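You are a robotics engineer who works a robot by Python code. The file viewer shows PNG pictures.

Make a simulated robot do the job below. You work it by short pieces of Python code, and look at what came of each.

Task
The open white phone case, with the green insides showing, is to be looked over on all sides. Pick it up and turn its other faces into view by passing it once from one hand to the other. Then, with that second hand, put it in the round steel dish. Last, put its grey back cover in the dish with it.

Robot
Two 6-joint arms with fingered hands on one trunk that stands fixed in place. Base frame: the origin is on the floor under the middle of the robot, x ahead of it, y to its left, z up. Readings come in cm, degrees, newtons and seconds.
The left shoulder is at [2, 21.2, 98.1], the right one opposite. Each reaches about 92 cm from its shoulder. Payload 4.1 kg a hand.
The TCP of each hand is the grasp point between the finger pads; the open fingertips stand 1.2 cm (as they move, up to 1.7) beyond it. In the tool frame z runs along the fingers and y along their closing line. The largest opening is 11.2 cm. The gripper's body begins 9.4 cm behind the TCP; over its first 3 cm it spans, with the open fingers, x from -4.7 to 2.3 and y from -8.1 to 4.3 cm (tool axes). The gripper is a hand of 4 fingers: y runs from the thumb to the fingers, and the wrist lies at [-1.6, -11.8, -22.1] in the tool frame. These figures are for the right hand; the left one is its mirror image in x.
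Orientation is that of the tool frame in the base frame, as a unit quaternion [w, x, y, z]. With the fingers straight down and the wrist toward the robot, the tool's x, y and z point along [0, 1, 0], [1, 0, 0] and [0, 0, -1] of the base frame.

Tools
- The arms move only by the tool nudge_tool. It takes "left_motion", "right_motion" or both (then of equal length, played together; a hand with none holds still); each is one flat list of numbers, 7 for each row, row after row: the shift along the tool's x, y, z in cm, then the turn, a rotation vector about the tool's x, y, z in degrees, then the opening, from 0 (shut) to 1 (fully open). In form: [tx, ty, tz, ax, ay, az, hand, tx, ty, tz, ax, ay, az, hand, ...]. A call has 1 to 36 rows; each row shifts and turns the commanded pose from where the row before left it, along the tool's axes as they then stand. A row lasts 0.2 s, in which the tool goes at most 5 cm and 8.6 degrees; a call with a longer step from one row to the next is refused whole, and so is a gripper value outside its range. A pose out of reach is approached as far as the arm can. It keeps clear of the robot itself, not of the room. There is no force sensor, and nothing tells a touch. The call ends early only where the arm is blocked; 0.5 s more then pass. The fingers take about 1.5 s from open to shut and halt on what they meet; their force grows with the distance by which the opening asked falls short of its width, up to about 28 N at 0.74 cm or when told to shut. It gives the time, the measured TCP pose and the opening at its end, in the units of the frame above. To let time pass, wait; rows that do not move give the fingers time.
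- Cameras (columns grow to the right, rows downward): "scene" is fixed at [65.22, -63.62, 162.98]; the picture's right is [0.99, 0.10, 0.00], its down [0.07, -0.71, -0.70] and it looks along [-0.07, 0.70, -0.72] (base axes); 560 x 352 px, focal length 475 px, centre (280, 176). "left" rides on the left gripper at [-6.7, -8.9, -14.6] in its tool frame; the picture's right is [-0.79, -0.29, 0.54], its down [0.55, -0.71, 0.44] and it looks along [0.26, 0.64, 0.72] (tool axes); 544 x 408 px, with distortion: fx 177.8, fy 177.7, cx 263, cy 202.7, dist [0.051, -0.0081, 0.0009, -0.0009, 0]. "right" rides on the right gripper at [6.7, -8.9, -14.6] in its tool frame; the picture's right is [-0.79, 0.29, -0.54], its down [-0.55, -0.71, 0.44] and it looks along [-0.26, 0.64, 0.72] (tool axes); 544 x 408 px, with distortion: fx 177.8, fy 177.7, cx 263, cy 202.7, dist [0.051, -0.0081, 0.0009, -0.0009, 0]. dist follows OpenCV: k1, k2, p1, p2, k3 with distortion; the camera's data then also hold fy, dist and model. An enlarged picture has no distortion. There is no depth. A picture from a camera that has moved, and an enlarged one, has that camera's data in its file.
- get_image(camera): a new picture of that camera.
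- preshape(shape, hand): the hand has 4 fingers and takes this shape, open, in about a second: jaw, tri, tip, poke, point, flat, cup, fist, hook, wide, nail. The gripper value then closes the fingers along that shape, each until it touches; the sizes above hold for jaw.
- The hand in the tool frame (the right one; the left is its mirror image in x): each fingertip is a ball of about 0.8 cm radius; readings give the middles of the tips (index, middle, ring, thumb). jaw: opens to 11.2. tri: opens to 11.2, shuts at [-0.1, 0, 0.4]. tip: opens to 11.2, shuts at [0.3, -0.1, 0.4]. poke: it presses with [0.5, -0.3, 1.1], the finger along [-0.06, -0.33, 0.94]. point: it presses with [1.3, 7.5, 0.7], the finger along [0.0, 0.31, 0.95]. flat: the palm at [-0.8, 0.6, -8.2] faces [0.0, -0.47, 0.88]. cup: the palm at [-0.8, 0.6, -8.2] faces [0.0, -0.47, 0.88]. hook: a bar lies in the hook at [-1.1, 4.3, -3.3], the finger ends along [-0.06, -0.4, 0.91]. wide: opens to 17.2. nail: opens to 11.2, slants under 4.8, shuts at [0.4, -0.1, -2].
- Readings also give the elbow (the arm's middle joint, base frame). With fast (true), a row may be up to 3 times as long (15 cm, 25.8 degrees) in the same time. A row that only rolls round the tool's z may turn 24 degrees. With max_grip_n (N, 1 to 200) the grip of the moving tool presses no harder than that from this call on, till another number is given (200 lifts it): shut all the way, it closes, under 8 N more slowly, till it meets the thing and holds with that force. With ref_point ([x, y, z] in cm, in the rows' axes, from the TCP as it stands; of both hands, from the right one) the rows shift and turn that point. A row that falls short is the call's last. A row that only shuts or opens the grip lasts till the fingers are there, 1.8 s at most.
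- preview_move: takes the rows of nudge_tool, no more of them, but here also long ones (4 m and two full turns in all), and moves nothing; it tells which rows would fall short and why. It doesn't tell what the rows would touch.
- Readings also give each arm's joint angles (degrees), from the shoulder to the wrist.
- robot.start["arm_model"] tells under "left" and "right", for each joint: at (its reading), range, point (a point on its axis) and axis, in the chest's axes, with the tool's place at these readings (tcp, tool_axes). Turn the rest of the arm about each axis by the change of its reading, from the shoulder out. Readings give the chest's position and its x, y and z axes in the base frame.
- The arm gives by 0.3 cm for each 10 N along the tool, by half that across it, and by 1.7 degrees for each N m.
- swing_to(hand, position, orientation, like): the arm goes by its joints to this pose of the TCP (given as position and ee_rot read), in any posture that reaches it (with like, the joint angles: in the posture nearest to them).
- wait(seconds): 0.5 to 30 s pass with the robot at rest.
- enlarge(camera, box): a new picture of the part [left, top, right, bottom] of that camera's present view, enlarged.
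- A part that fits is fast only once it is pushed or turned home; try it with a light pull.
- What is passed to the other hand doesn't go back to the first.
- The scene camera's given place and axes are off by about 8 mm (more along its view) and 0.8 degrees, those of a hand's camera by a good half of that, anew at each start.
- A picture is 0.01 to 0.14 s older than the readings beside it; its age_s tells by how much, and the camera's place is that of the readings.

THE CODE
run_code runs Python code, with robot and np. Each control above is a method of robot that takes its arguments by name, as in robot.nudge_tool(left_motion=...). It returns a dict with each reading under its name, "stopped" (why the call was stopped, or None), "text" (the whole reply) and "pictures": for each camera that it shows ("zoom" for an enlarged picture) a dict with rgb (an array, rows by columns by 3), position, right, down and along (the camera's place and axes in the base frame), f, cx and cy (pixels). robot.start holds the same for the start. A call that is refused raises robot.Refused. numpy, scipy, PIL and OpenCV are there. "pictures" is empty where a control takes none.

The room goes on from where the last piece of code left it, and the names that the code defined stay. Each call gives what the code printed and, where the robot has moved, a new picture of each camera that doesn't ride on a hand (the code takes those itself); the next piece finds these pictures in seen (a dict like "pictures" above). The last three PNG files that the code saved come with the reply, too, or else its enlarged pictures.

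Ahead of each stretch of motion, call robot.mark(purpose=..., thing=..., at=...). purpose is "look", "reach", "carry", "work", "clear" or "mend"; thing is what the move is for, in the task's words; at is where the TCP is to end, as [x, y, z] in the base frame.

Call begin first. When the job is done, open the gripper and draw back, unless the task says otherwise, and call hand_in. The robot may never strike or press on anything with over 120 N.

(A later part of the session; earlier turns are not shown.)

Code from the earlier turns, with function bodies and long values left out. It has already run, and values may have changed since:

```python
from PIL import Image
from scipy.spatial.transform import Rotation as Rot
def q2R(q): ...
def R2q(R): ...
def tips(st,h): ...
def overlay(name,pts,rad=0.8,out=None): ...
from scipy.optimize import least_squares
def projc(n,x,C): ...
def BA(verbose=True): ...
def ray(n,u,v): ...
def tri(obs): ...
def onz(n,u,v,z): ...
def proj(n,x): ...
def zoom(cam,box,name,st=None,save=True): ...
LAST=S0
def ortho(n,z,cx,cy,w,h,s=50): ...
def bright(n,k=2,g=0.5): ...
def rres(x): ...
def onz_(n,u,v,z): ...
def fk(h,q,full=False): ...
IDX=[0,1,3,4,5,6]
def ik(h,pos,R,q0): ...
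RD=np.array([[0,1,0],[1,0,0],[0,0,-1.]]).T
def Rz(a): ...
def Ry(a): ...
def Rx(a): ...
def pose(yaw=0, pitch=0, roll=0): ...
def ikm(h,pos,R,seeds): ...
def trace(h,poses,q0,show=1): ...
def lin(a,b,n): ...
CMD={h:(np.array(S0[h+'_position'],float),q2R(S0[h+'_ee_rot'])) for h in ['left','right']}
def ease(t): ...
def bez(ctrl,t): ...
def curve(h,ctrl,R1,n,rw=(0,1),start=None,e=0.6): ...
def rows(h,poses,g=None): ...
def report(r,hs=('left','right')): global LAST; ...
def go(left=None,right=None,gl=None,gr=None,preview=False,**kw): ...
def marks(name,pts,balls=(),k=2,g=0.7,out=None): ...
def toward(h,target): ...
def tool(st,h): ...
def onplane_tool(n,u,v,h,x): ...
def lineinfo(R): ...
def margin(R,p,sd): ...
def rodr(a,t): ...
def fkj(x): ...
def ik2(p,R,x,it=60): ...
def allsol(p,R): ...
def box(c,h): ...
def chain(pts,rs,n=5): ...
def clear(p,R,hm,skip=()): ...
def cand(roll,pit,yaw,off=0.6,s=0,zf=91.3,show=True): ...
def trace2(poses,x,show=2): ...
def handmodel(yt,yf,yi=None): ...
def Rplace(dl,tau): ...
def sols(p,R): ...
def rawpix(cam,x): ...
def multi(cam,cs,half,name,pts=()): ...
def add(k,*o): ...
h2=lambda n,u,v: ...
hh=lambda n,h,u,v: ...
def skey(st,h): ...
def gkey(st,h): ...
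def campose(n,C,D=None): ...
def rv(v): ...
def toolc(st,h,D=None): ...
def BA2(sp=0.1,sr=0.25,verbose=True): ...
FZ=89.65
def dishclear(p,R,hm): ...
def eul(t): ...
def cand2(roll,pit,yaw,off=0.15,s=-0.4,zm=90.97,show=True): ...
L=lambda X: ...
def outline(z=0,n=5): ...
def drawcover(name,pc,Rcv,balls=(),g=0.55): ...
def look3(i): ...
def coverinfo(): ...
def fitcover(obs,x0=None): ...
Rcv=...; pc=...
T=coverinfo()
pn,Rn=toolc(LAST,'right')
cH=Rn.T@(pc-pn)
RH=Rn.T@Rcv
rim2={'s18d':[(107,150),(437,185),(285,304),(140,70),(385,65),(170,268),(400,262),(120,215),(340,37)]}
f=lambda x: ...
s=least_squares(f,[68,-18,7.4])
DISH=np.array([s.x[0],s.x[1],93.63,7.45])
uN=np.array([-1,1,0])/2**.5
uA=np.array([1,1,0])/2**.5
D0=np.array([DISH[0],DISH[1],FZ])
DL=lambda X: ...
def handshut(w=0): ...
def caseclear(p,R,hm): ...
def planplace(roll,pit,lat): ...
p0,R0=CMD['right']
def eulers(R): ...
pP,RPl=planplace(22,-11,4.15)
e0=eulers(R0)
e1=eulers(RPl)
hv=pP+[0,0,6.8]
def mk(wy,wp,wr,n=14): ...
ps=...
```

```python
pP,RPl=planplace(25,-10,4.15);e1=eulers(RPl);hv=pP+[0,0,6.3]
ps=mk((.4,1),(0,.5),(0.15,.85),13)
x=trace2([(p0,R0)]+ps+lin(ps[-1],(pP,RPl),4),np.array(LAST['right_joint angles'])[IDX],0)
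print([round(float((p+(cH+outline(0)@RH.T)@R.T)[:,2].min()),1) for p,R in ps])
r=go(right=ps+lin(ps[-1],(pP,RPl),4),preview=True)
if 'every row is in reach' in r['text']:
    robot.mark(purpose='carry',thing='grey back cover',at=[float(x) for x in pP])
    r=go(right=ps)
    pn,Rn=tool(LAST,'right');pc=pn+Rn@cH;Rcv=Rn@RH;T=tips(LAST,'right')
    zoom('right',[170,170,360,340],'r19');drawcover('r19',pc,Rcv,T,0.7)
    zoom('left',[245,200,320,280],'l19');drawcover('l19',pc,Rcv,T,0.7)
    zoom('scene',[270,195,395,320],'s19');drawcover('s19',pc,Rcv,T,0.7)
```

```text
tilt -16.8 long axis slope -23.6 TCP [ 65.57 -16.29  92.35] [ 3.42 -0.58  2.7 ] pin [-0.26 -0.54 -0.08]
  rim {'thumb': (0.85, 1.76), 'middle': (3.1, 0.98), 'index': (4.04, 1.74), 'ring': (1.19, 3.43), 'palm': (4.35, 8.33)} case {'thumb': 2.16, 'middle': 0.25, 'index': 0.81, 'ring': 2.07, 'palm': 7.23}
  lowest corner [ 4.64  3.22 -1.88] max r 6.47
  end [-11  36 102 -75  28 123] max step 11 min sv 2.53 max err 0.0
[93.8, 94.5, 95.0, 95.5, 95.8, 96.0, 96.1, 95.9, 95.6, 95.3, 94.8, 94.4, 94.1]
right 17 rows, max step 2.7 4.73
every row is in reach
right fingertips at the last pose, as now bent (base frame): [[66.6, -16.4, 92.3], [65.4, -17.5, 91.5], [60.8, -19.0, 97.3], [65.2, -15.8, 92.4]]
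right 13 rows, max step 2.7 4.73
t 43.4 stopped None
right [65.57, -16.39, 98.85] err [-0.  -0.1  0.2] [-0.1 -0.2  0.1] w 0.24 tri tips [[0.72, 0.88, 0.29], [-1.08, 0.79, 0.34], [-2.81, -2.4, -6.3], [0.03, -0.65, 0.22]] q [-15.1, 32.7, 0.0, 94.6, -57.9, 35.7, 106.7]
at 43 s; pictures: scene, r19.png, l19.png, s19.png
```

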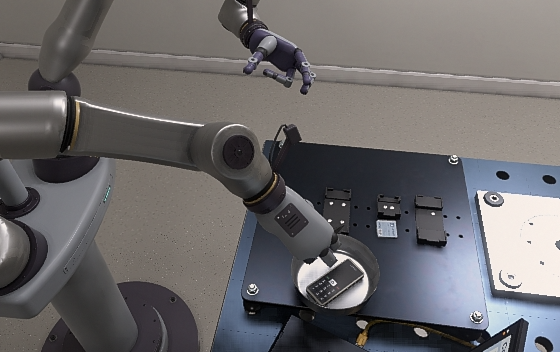

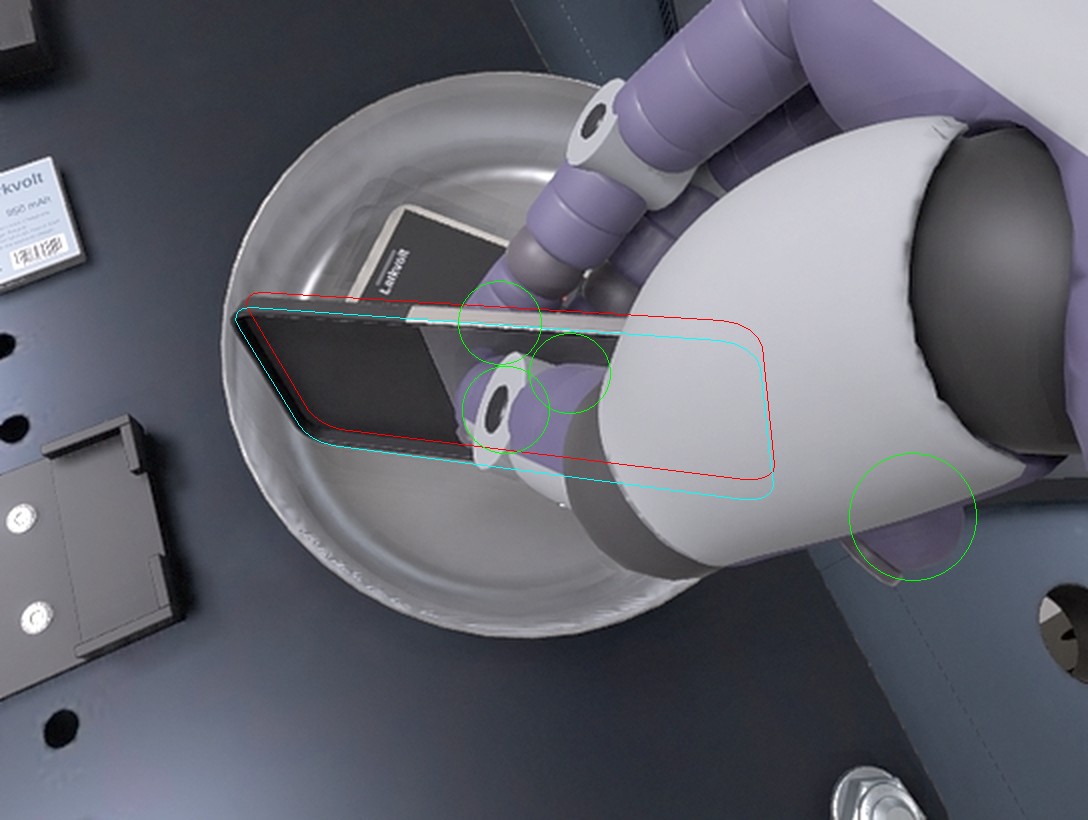

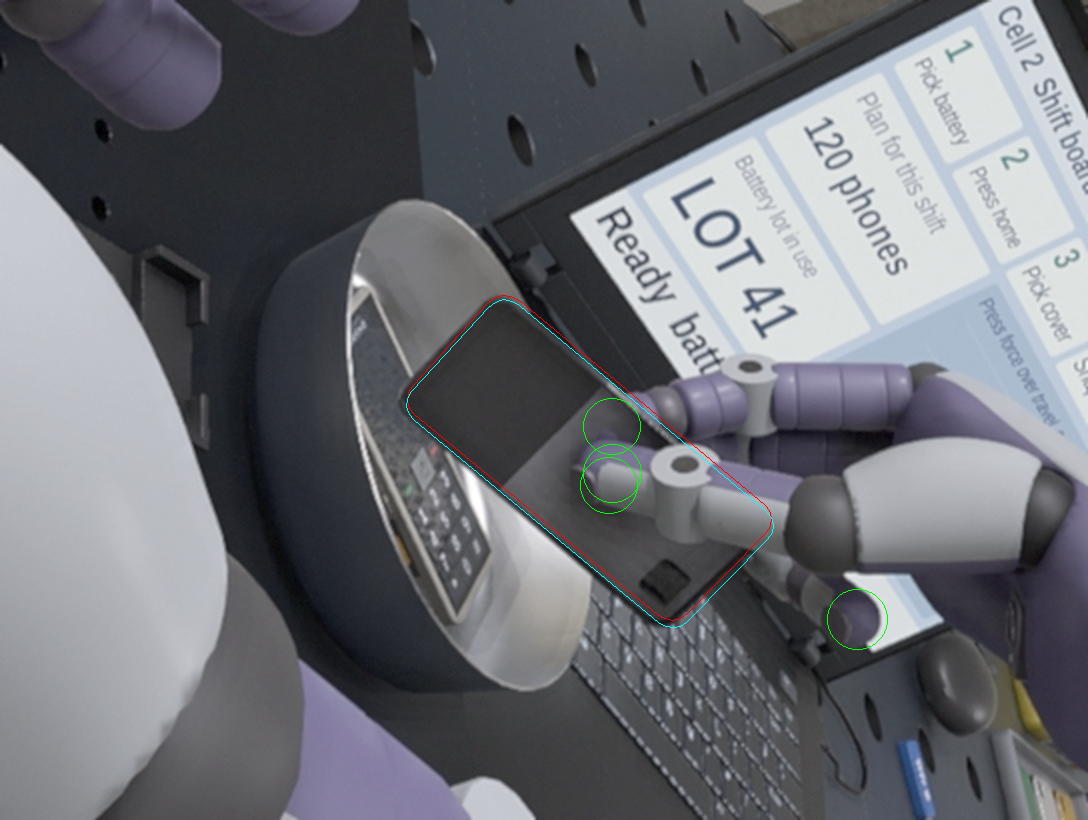

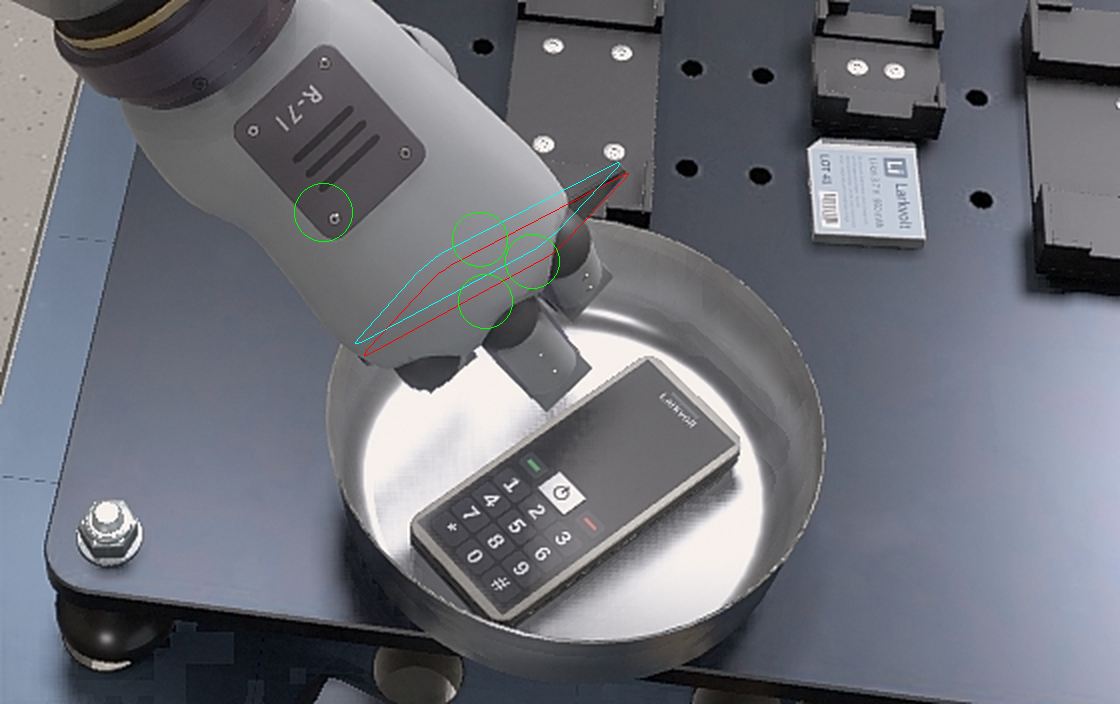

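```python
p0,R0=CMD['right'];off=np.array([0,0.05,-0.1])
a=pP+off+[0,0,2.15]+uA*0.35-uN*0.15
r=go(right=curve('right',[a],R0,5))
b=pP+off+[0,0,0.15]
r=go(right=curve('right',[b],R0,6,e=0.3),max_grip_n=3)
T=tips(LAST,'right');print(DL(T))
zoom('right',[170,170,360,340],'r20');marks('r20',[],T)
zoom('left',[245,200,320,280],'l20');marks('l20',[],T)
zoom('scene',[280,215,395,320],'s20');marks('s20',[],T)
```

```text
right 5 rows, max step 1.1 0.0
t 44.7 stopped None
right [65.94, -16.25, 94.53] err [ 0.01 -0.15  0.13] [-0.1 -0.2  0.1] w 0.24 tri tips [[0.72, 0.88, 0.29], [-1.08, 0.79, 0.34], [-2.81, -2.4, -6.3], [0.03, -0.65, 0.22]] q [-12.5, 35.3, 0.0, 99.0, -67.7, 30.8, 116.4]
right 6 rows, max step 0.38 0.0
t 46.4 stopped None
right [65.52, -16.3, 92.61] err [-0.05 -0.06  0.21] [-0.1 -0.2  0.1] w 0.24 tri tips [[0.68, 0.84, 0.37], [-1.16, 0.95, 0.46], [-2.75, -2.33, -5.63], [-0.04, -0.74, 0.29]] q [-11.0, 35.6, 0.0, 102.4, -74.4, 28.5, 122.9]
[[ 2.65  0.16  2.77]
 [ 2.66 -1.47  1.9 ]
 [ 4.99 -5.53  7.24]
 [ 4.23 -0.55  2.81]]
at 46 s; pictures: scene, r20.png, l20.png, s20.png
```

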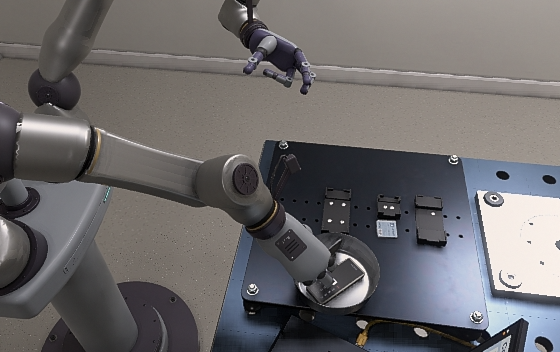

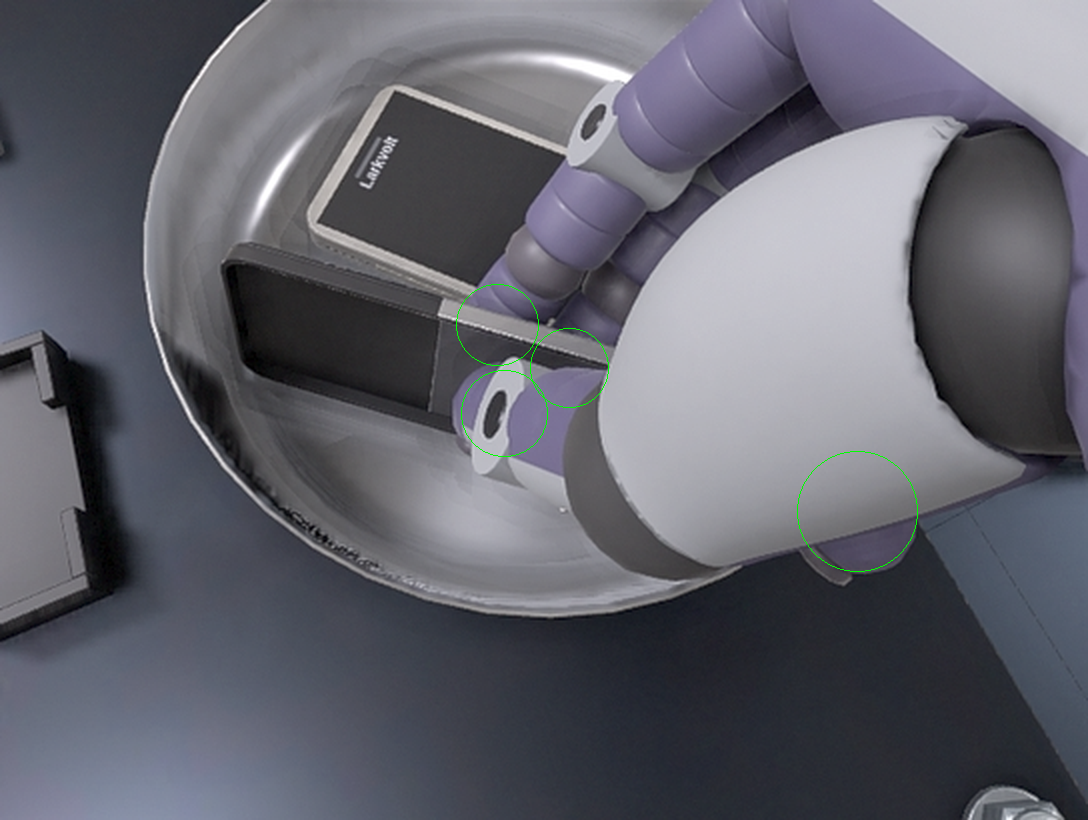

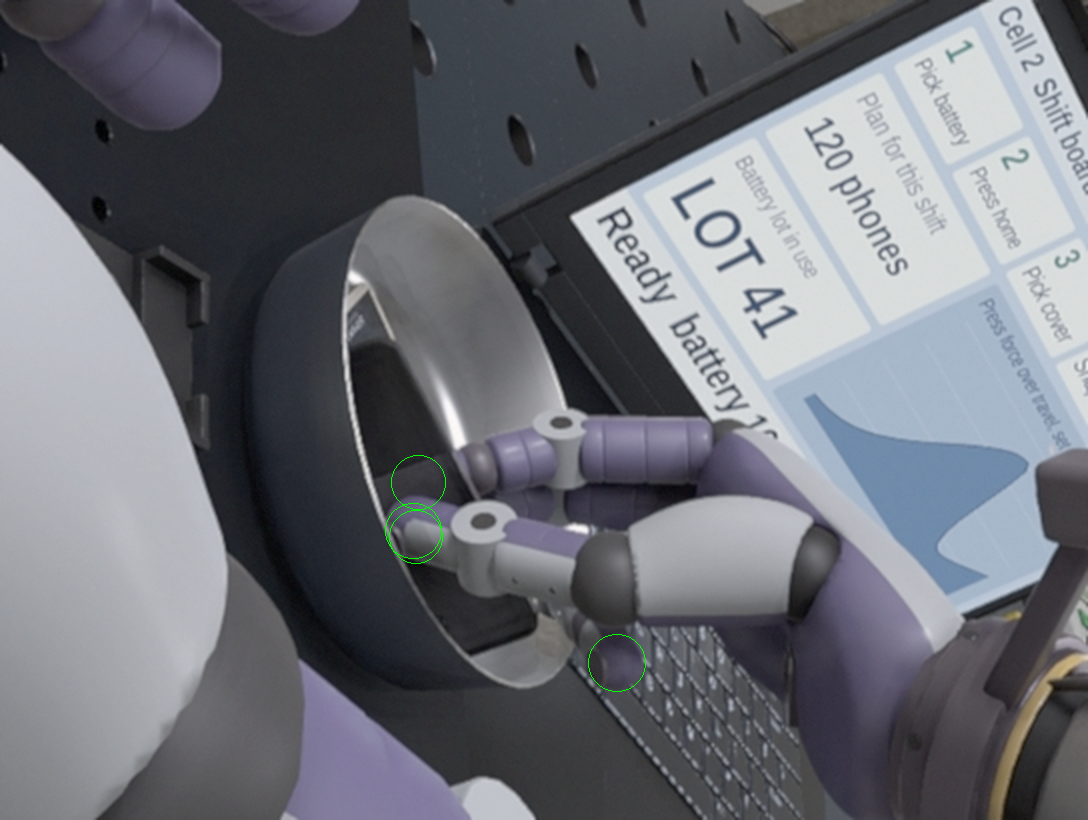

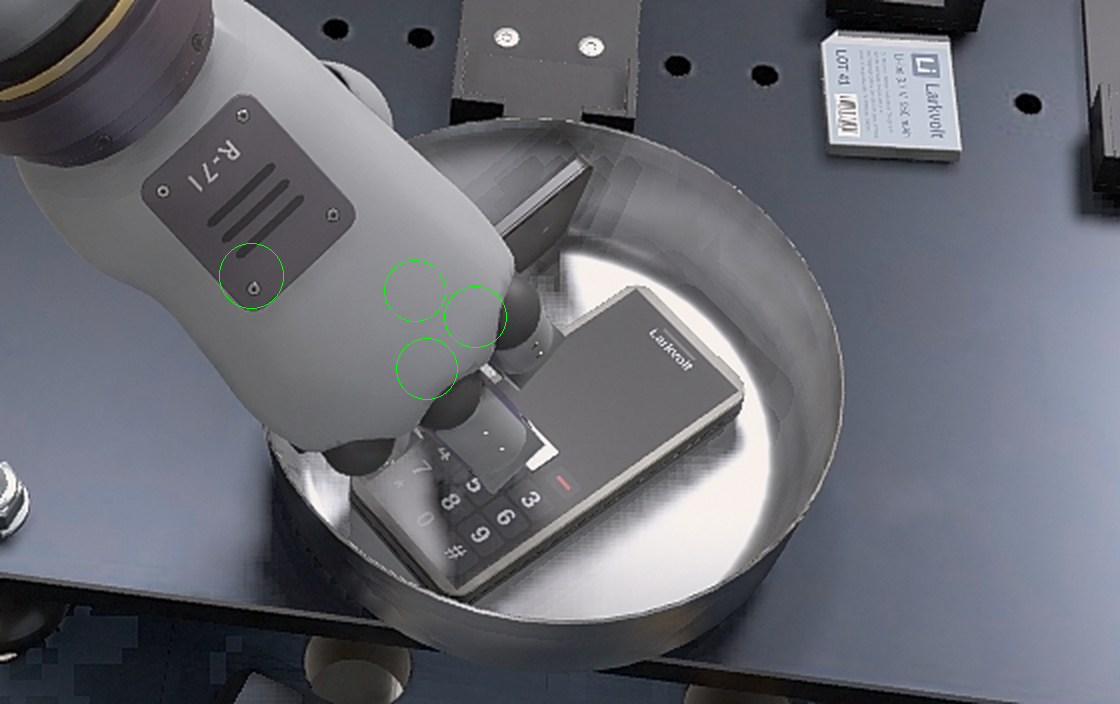

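```python
p0,R0=CMD['right']
robot.mark(purpose='clear',thing='grey back cover',at=[float(x) for x in p0-uN*1.4+[0,0,2.4]])
r=go(right=[CMD['right']],gr=0.08)
st=[(0,.5,.115),(-.1,1.1,.16),(-.35,1.5,.21),(-.7,1.7,.26),(-1.05,1.8,.30),(-1.3,1.95,.34),(-1.4,2.4,.38)]
r=go(right=[(p0+uN*a+[0,0,b],R0) for a,b,c in st],gr=[c for a,b,c in st])
T=tips(LAST,'right');print(DL(T))
zoom('right',[170,170,360,340],'r21');marks('r21',[],T)
zoom('left',[245,200,320,280],'l21');marks('l21',[],T)
zoom('scene',[280,215,395,320],'s21');marks('s21',[],T)
```

```text
right 1 rows, max step 0.0 0.0
t 47.5 stopped None
right [65.54, -16.33, 92.49] err [-0.03 -0.09  0.09] [-0.1 -0.2  0.1] w 0.96 tri tips [[0.7, 1.21, 0.38], [-1.15, 1.18, 0.42], [-2.71, -2.22, -5.07], [0.05, -1.17, 0.33]] q [-11.0, 35.7, 0.0, 102.4, -74.5, 28.5, 123.0]
right 7 rows, max step 0.61 0.0
t 49.2 stopped None
right [66.54, -17.27, 94.9] err [-0.02 -0.04  0.1 ] [-0.1 -0.2  0.1] w 4.07 tri tips [[0.86, 2.92, 0.54], [-1.11, 2.83, 0.37], [-2.77, -2.2, -4.51], [0.04, -3.0, 0.28]] q [-11.7, 35.4, 0.0, 96.9, -64.9, 31.0, 112.5]
[[-0.79  0.47  4.63]
 [-0.62 -1.39  3.98]
 [ 3.64 -5.04  8.5 ]
 [ 5.04 -0.49  5.53]]
at 49 s; pictures: scene, r21.png, l21.png, s21.png
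```

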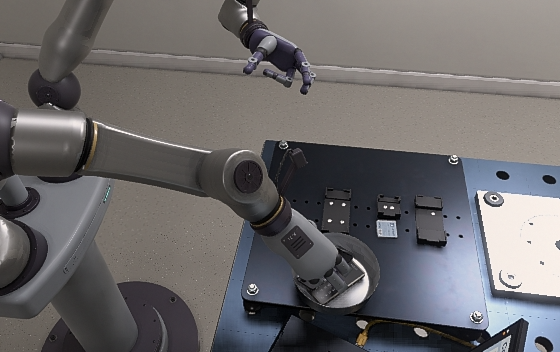

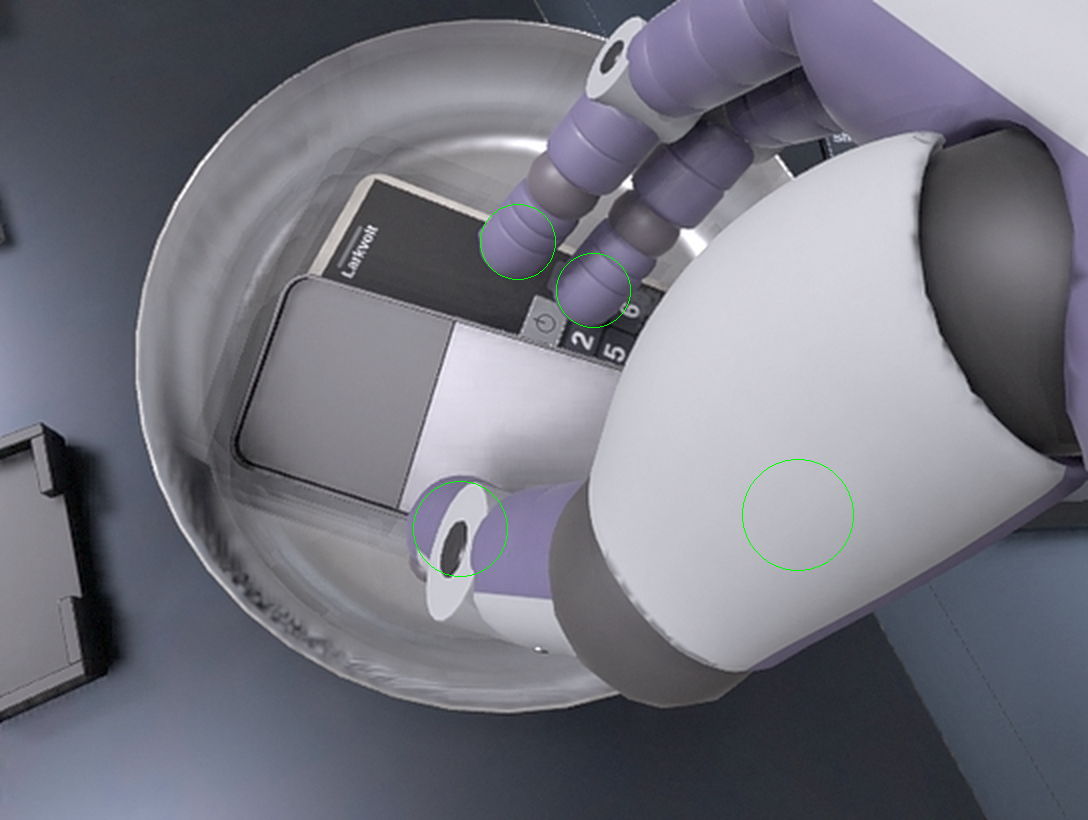

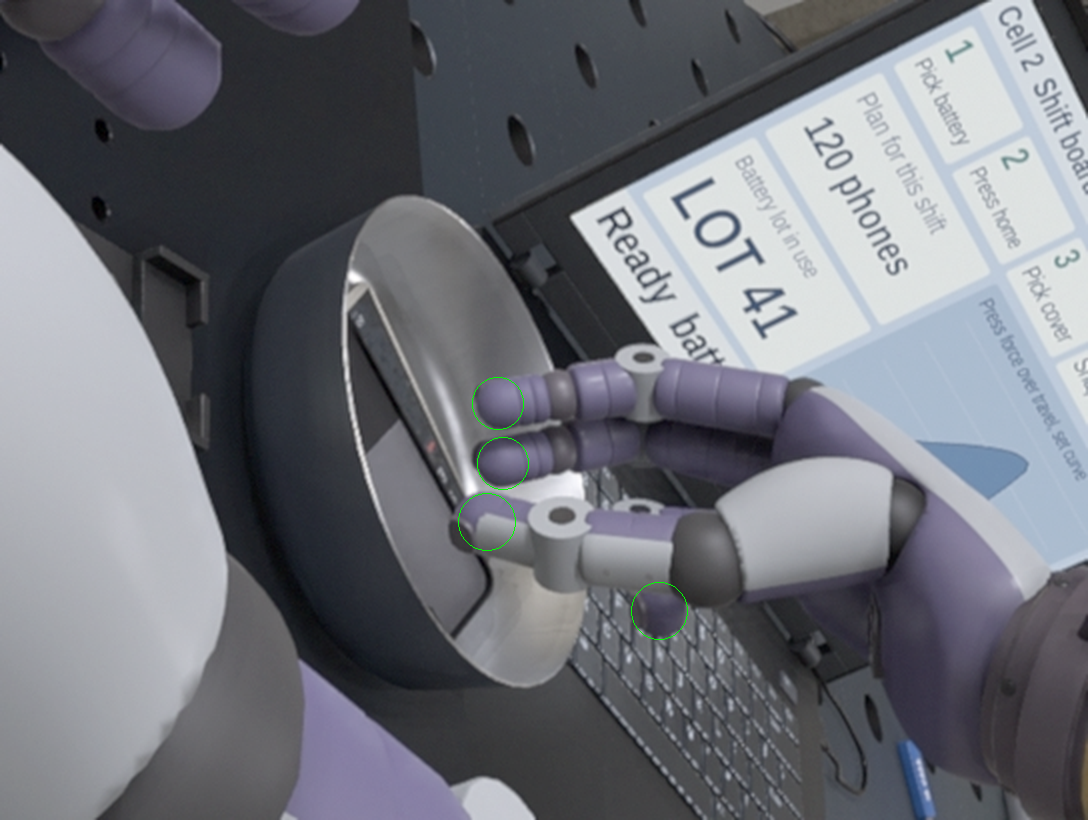

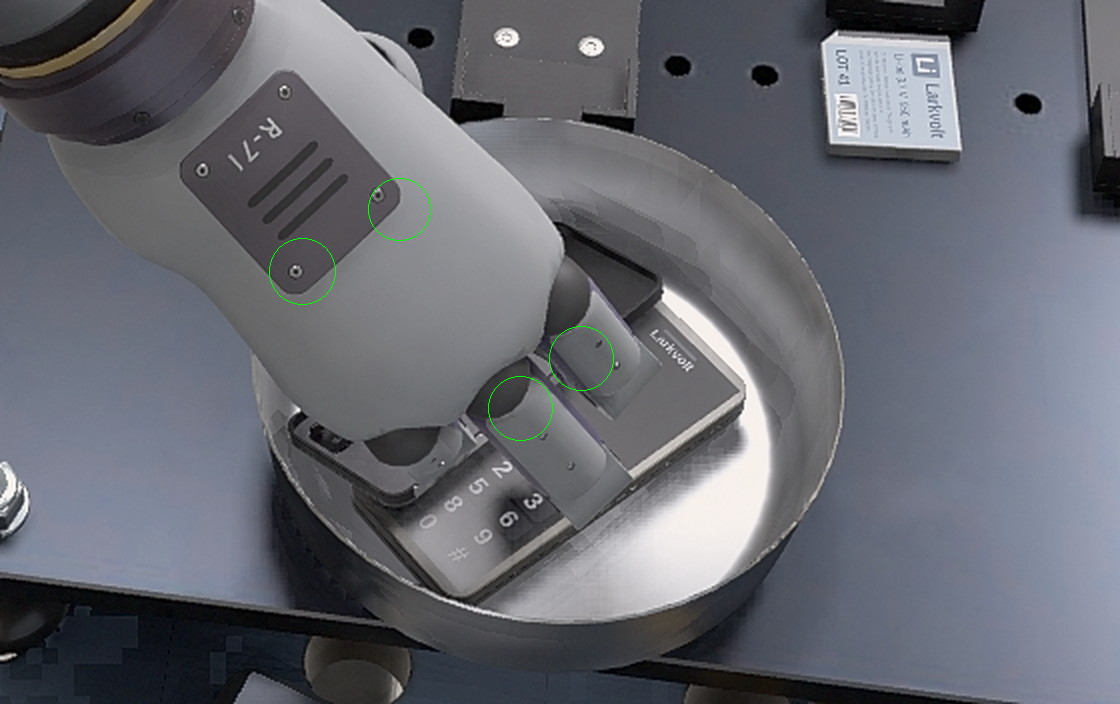

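```python
p0,R0=CMD['right'];end=np.array([54,-22,113.])
ps=curve('right',[p0+[0,0,9],end],pose(-25,0,10),10)
x=trace2([(p0,R0)]+ps,np.array(LAST['right_joint angles'])[IDX],0)
g=[0.38,0.42,0.5,0.6,0.7,0.8,0.9,1,1,1]
r=go(right=ps,gr=g,preview=True)
if 'every row is in reach' in r['text']:
    robot.mark(purpose='clear',thing='grey back cover',at=[float(x) for x in end])
    r=go(right=ps,gr=g,max_grip_n=200)
    zoom('scene',[280,225,390,320],'s22');marks('s22',[])
    zoom('scene',[230,120,560,352],'s22a')
    uv,p=rawpix('right',[D0]);u,v=uv[0];print(u,v)
    zoom('right',[u-55,v-50,u+55,v+50],'r22');marks('r22',[])
```

```text
end [-23  12  97 -48  53  68] max step 6 min sv 3.4 max err 0.0
right 10 rows, max step 3.16 3.23
every row is in reach
right fingertips at the last pose, as now bent (base frame): [[57.0, -22.4, 112.8], [56.2, -24.2, 112.5], [50.5, -24.3, 117.1], [51.3, -20.8, 112.8]]
right 10 rows, max step 3.16 3.23
t 51.8 stopped None
right [54.07, -22.09, 113.11] err [ 0.07 -0.09  0.11] [ 0.  -0.1  0.2] w 11.0 tri tips [[1.19, 6.33, 0.43], [-1.13, 6.44, 0.53], [-2.77, -2.2, -4.51], [0.03, -6.43, 0.2]] q [-22.6, 11.7, 0.0, 96.8, -48.3, 52.5, 67.9]
198.12506566313368 221.25423541356736
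at 52 s; pictures: scene, s22.png, s22a.png, r22.png
```

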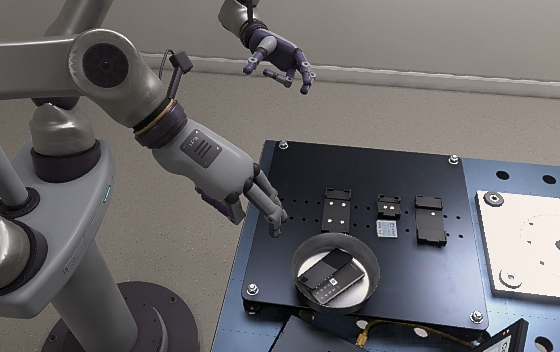

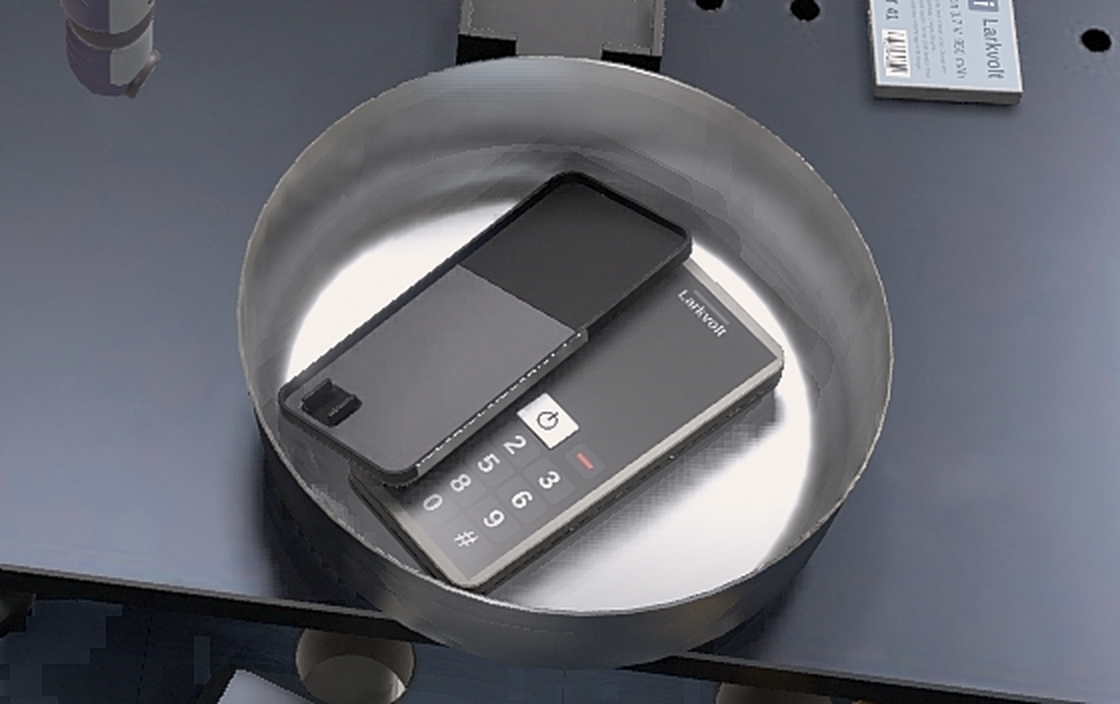

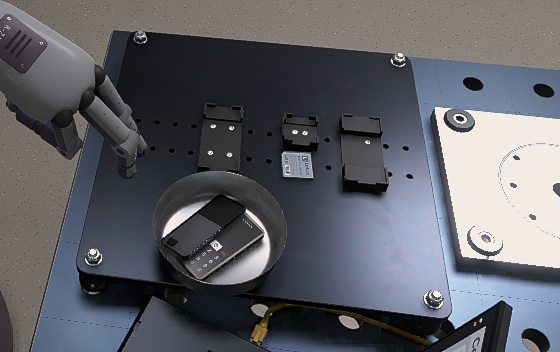

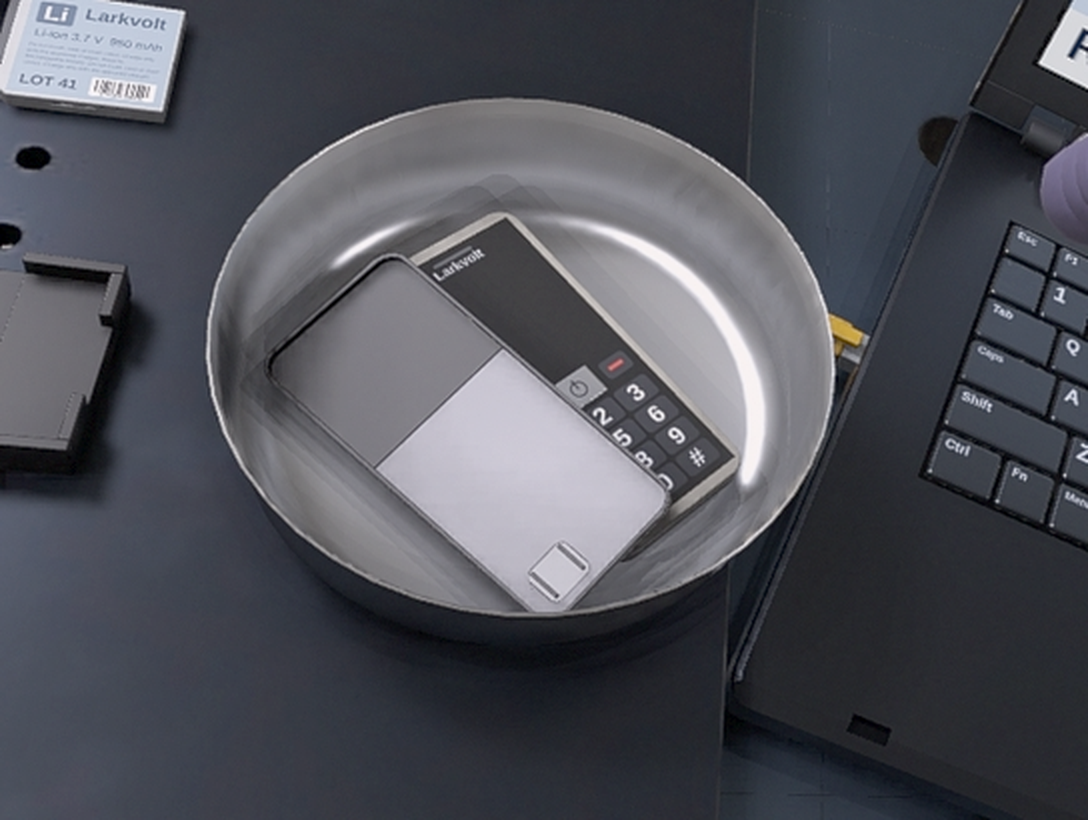

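```python
pts=[(238,295),(892,365),(575,617),(530,56),(320,135),(780,140),(345,550),(810,535)]
f=lambda x:[np.hypot(*(onz_('s22',u/2,v/2,93.63)[:2]-x[:2]))-x[2] for u,v in pts]
s=least_squares(f,[68,-18,7.4]);print('dish now',s.x.round(2),'start (68.29,-18.23)')
print('cover upper edge',tri([h2('s22',586,329),h2('r22',505,348)]),'lower edge',tri([h2('s22',457,263),h2('r22',374,468)]))
print('battery corner',onz('s22',1022/2,92/2,90.0),onz('s_dish',511,47,90.0))
```

```text
dish now [ 68.36 -18.17   7.53] start (68.29,-18.23)
cover upper edge (array([ 69.07, -17.16,  91.85]), [0.01, 0.01]) lower edge (array([ 66.05, -14.51,  90.27]), [0.06, 0.06])
battery corner [80.05 -7.76 90.  ] [80.05 -7.82 90.  ]
at 52 s; pictures: none, as the robot has not moved
```

Request:
hand_in()

```text
Handed in.
```

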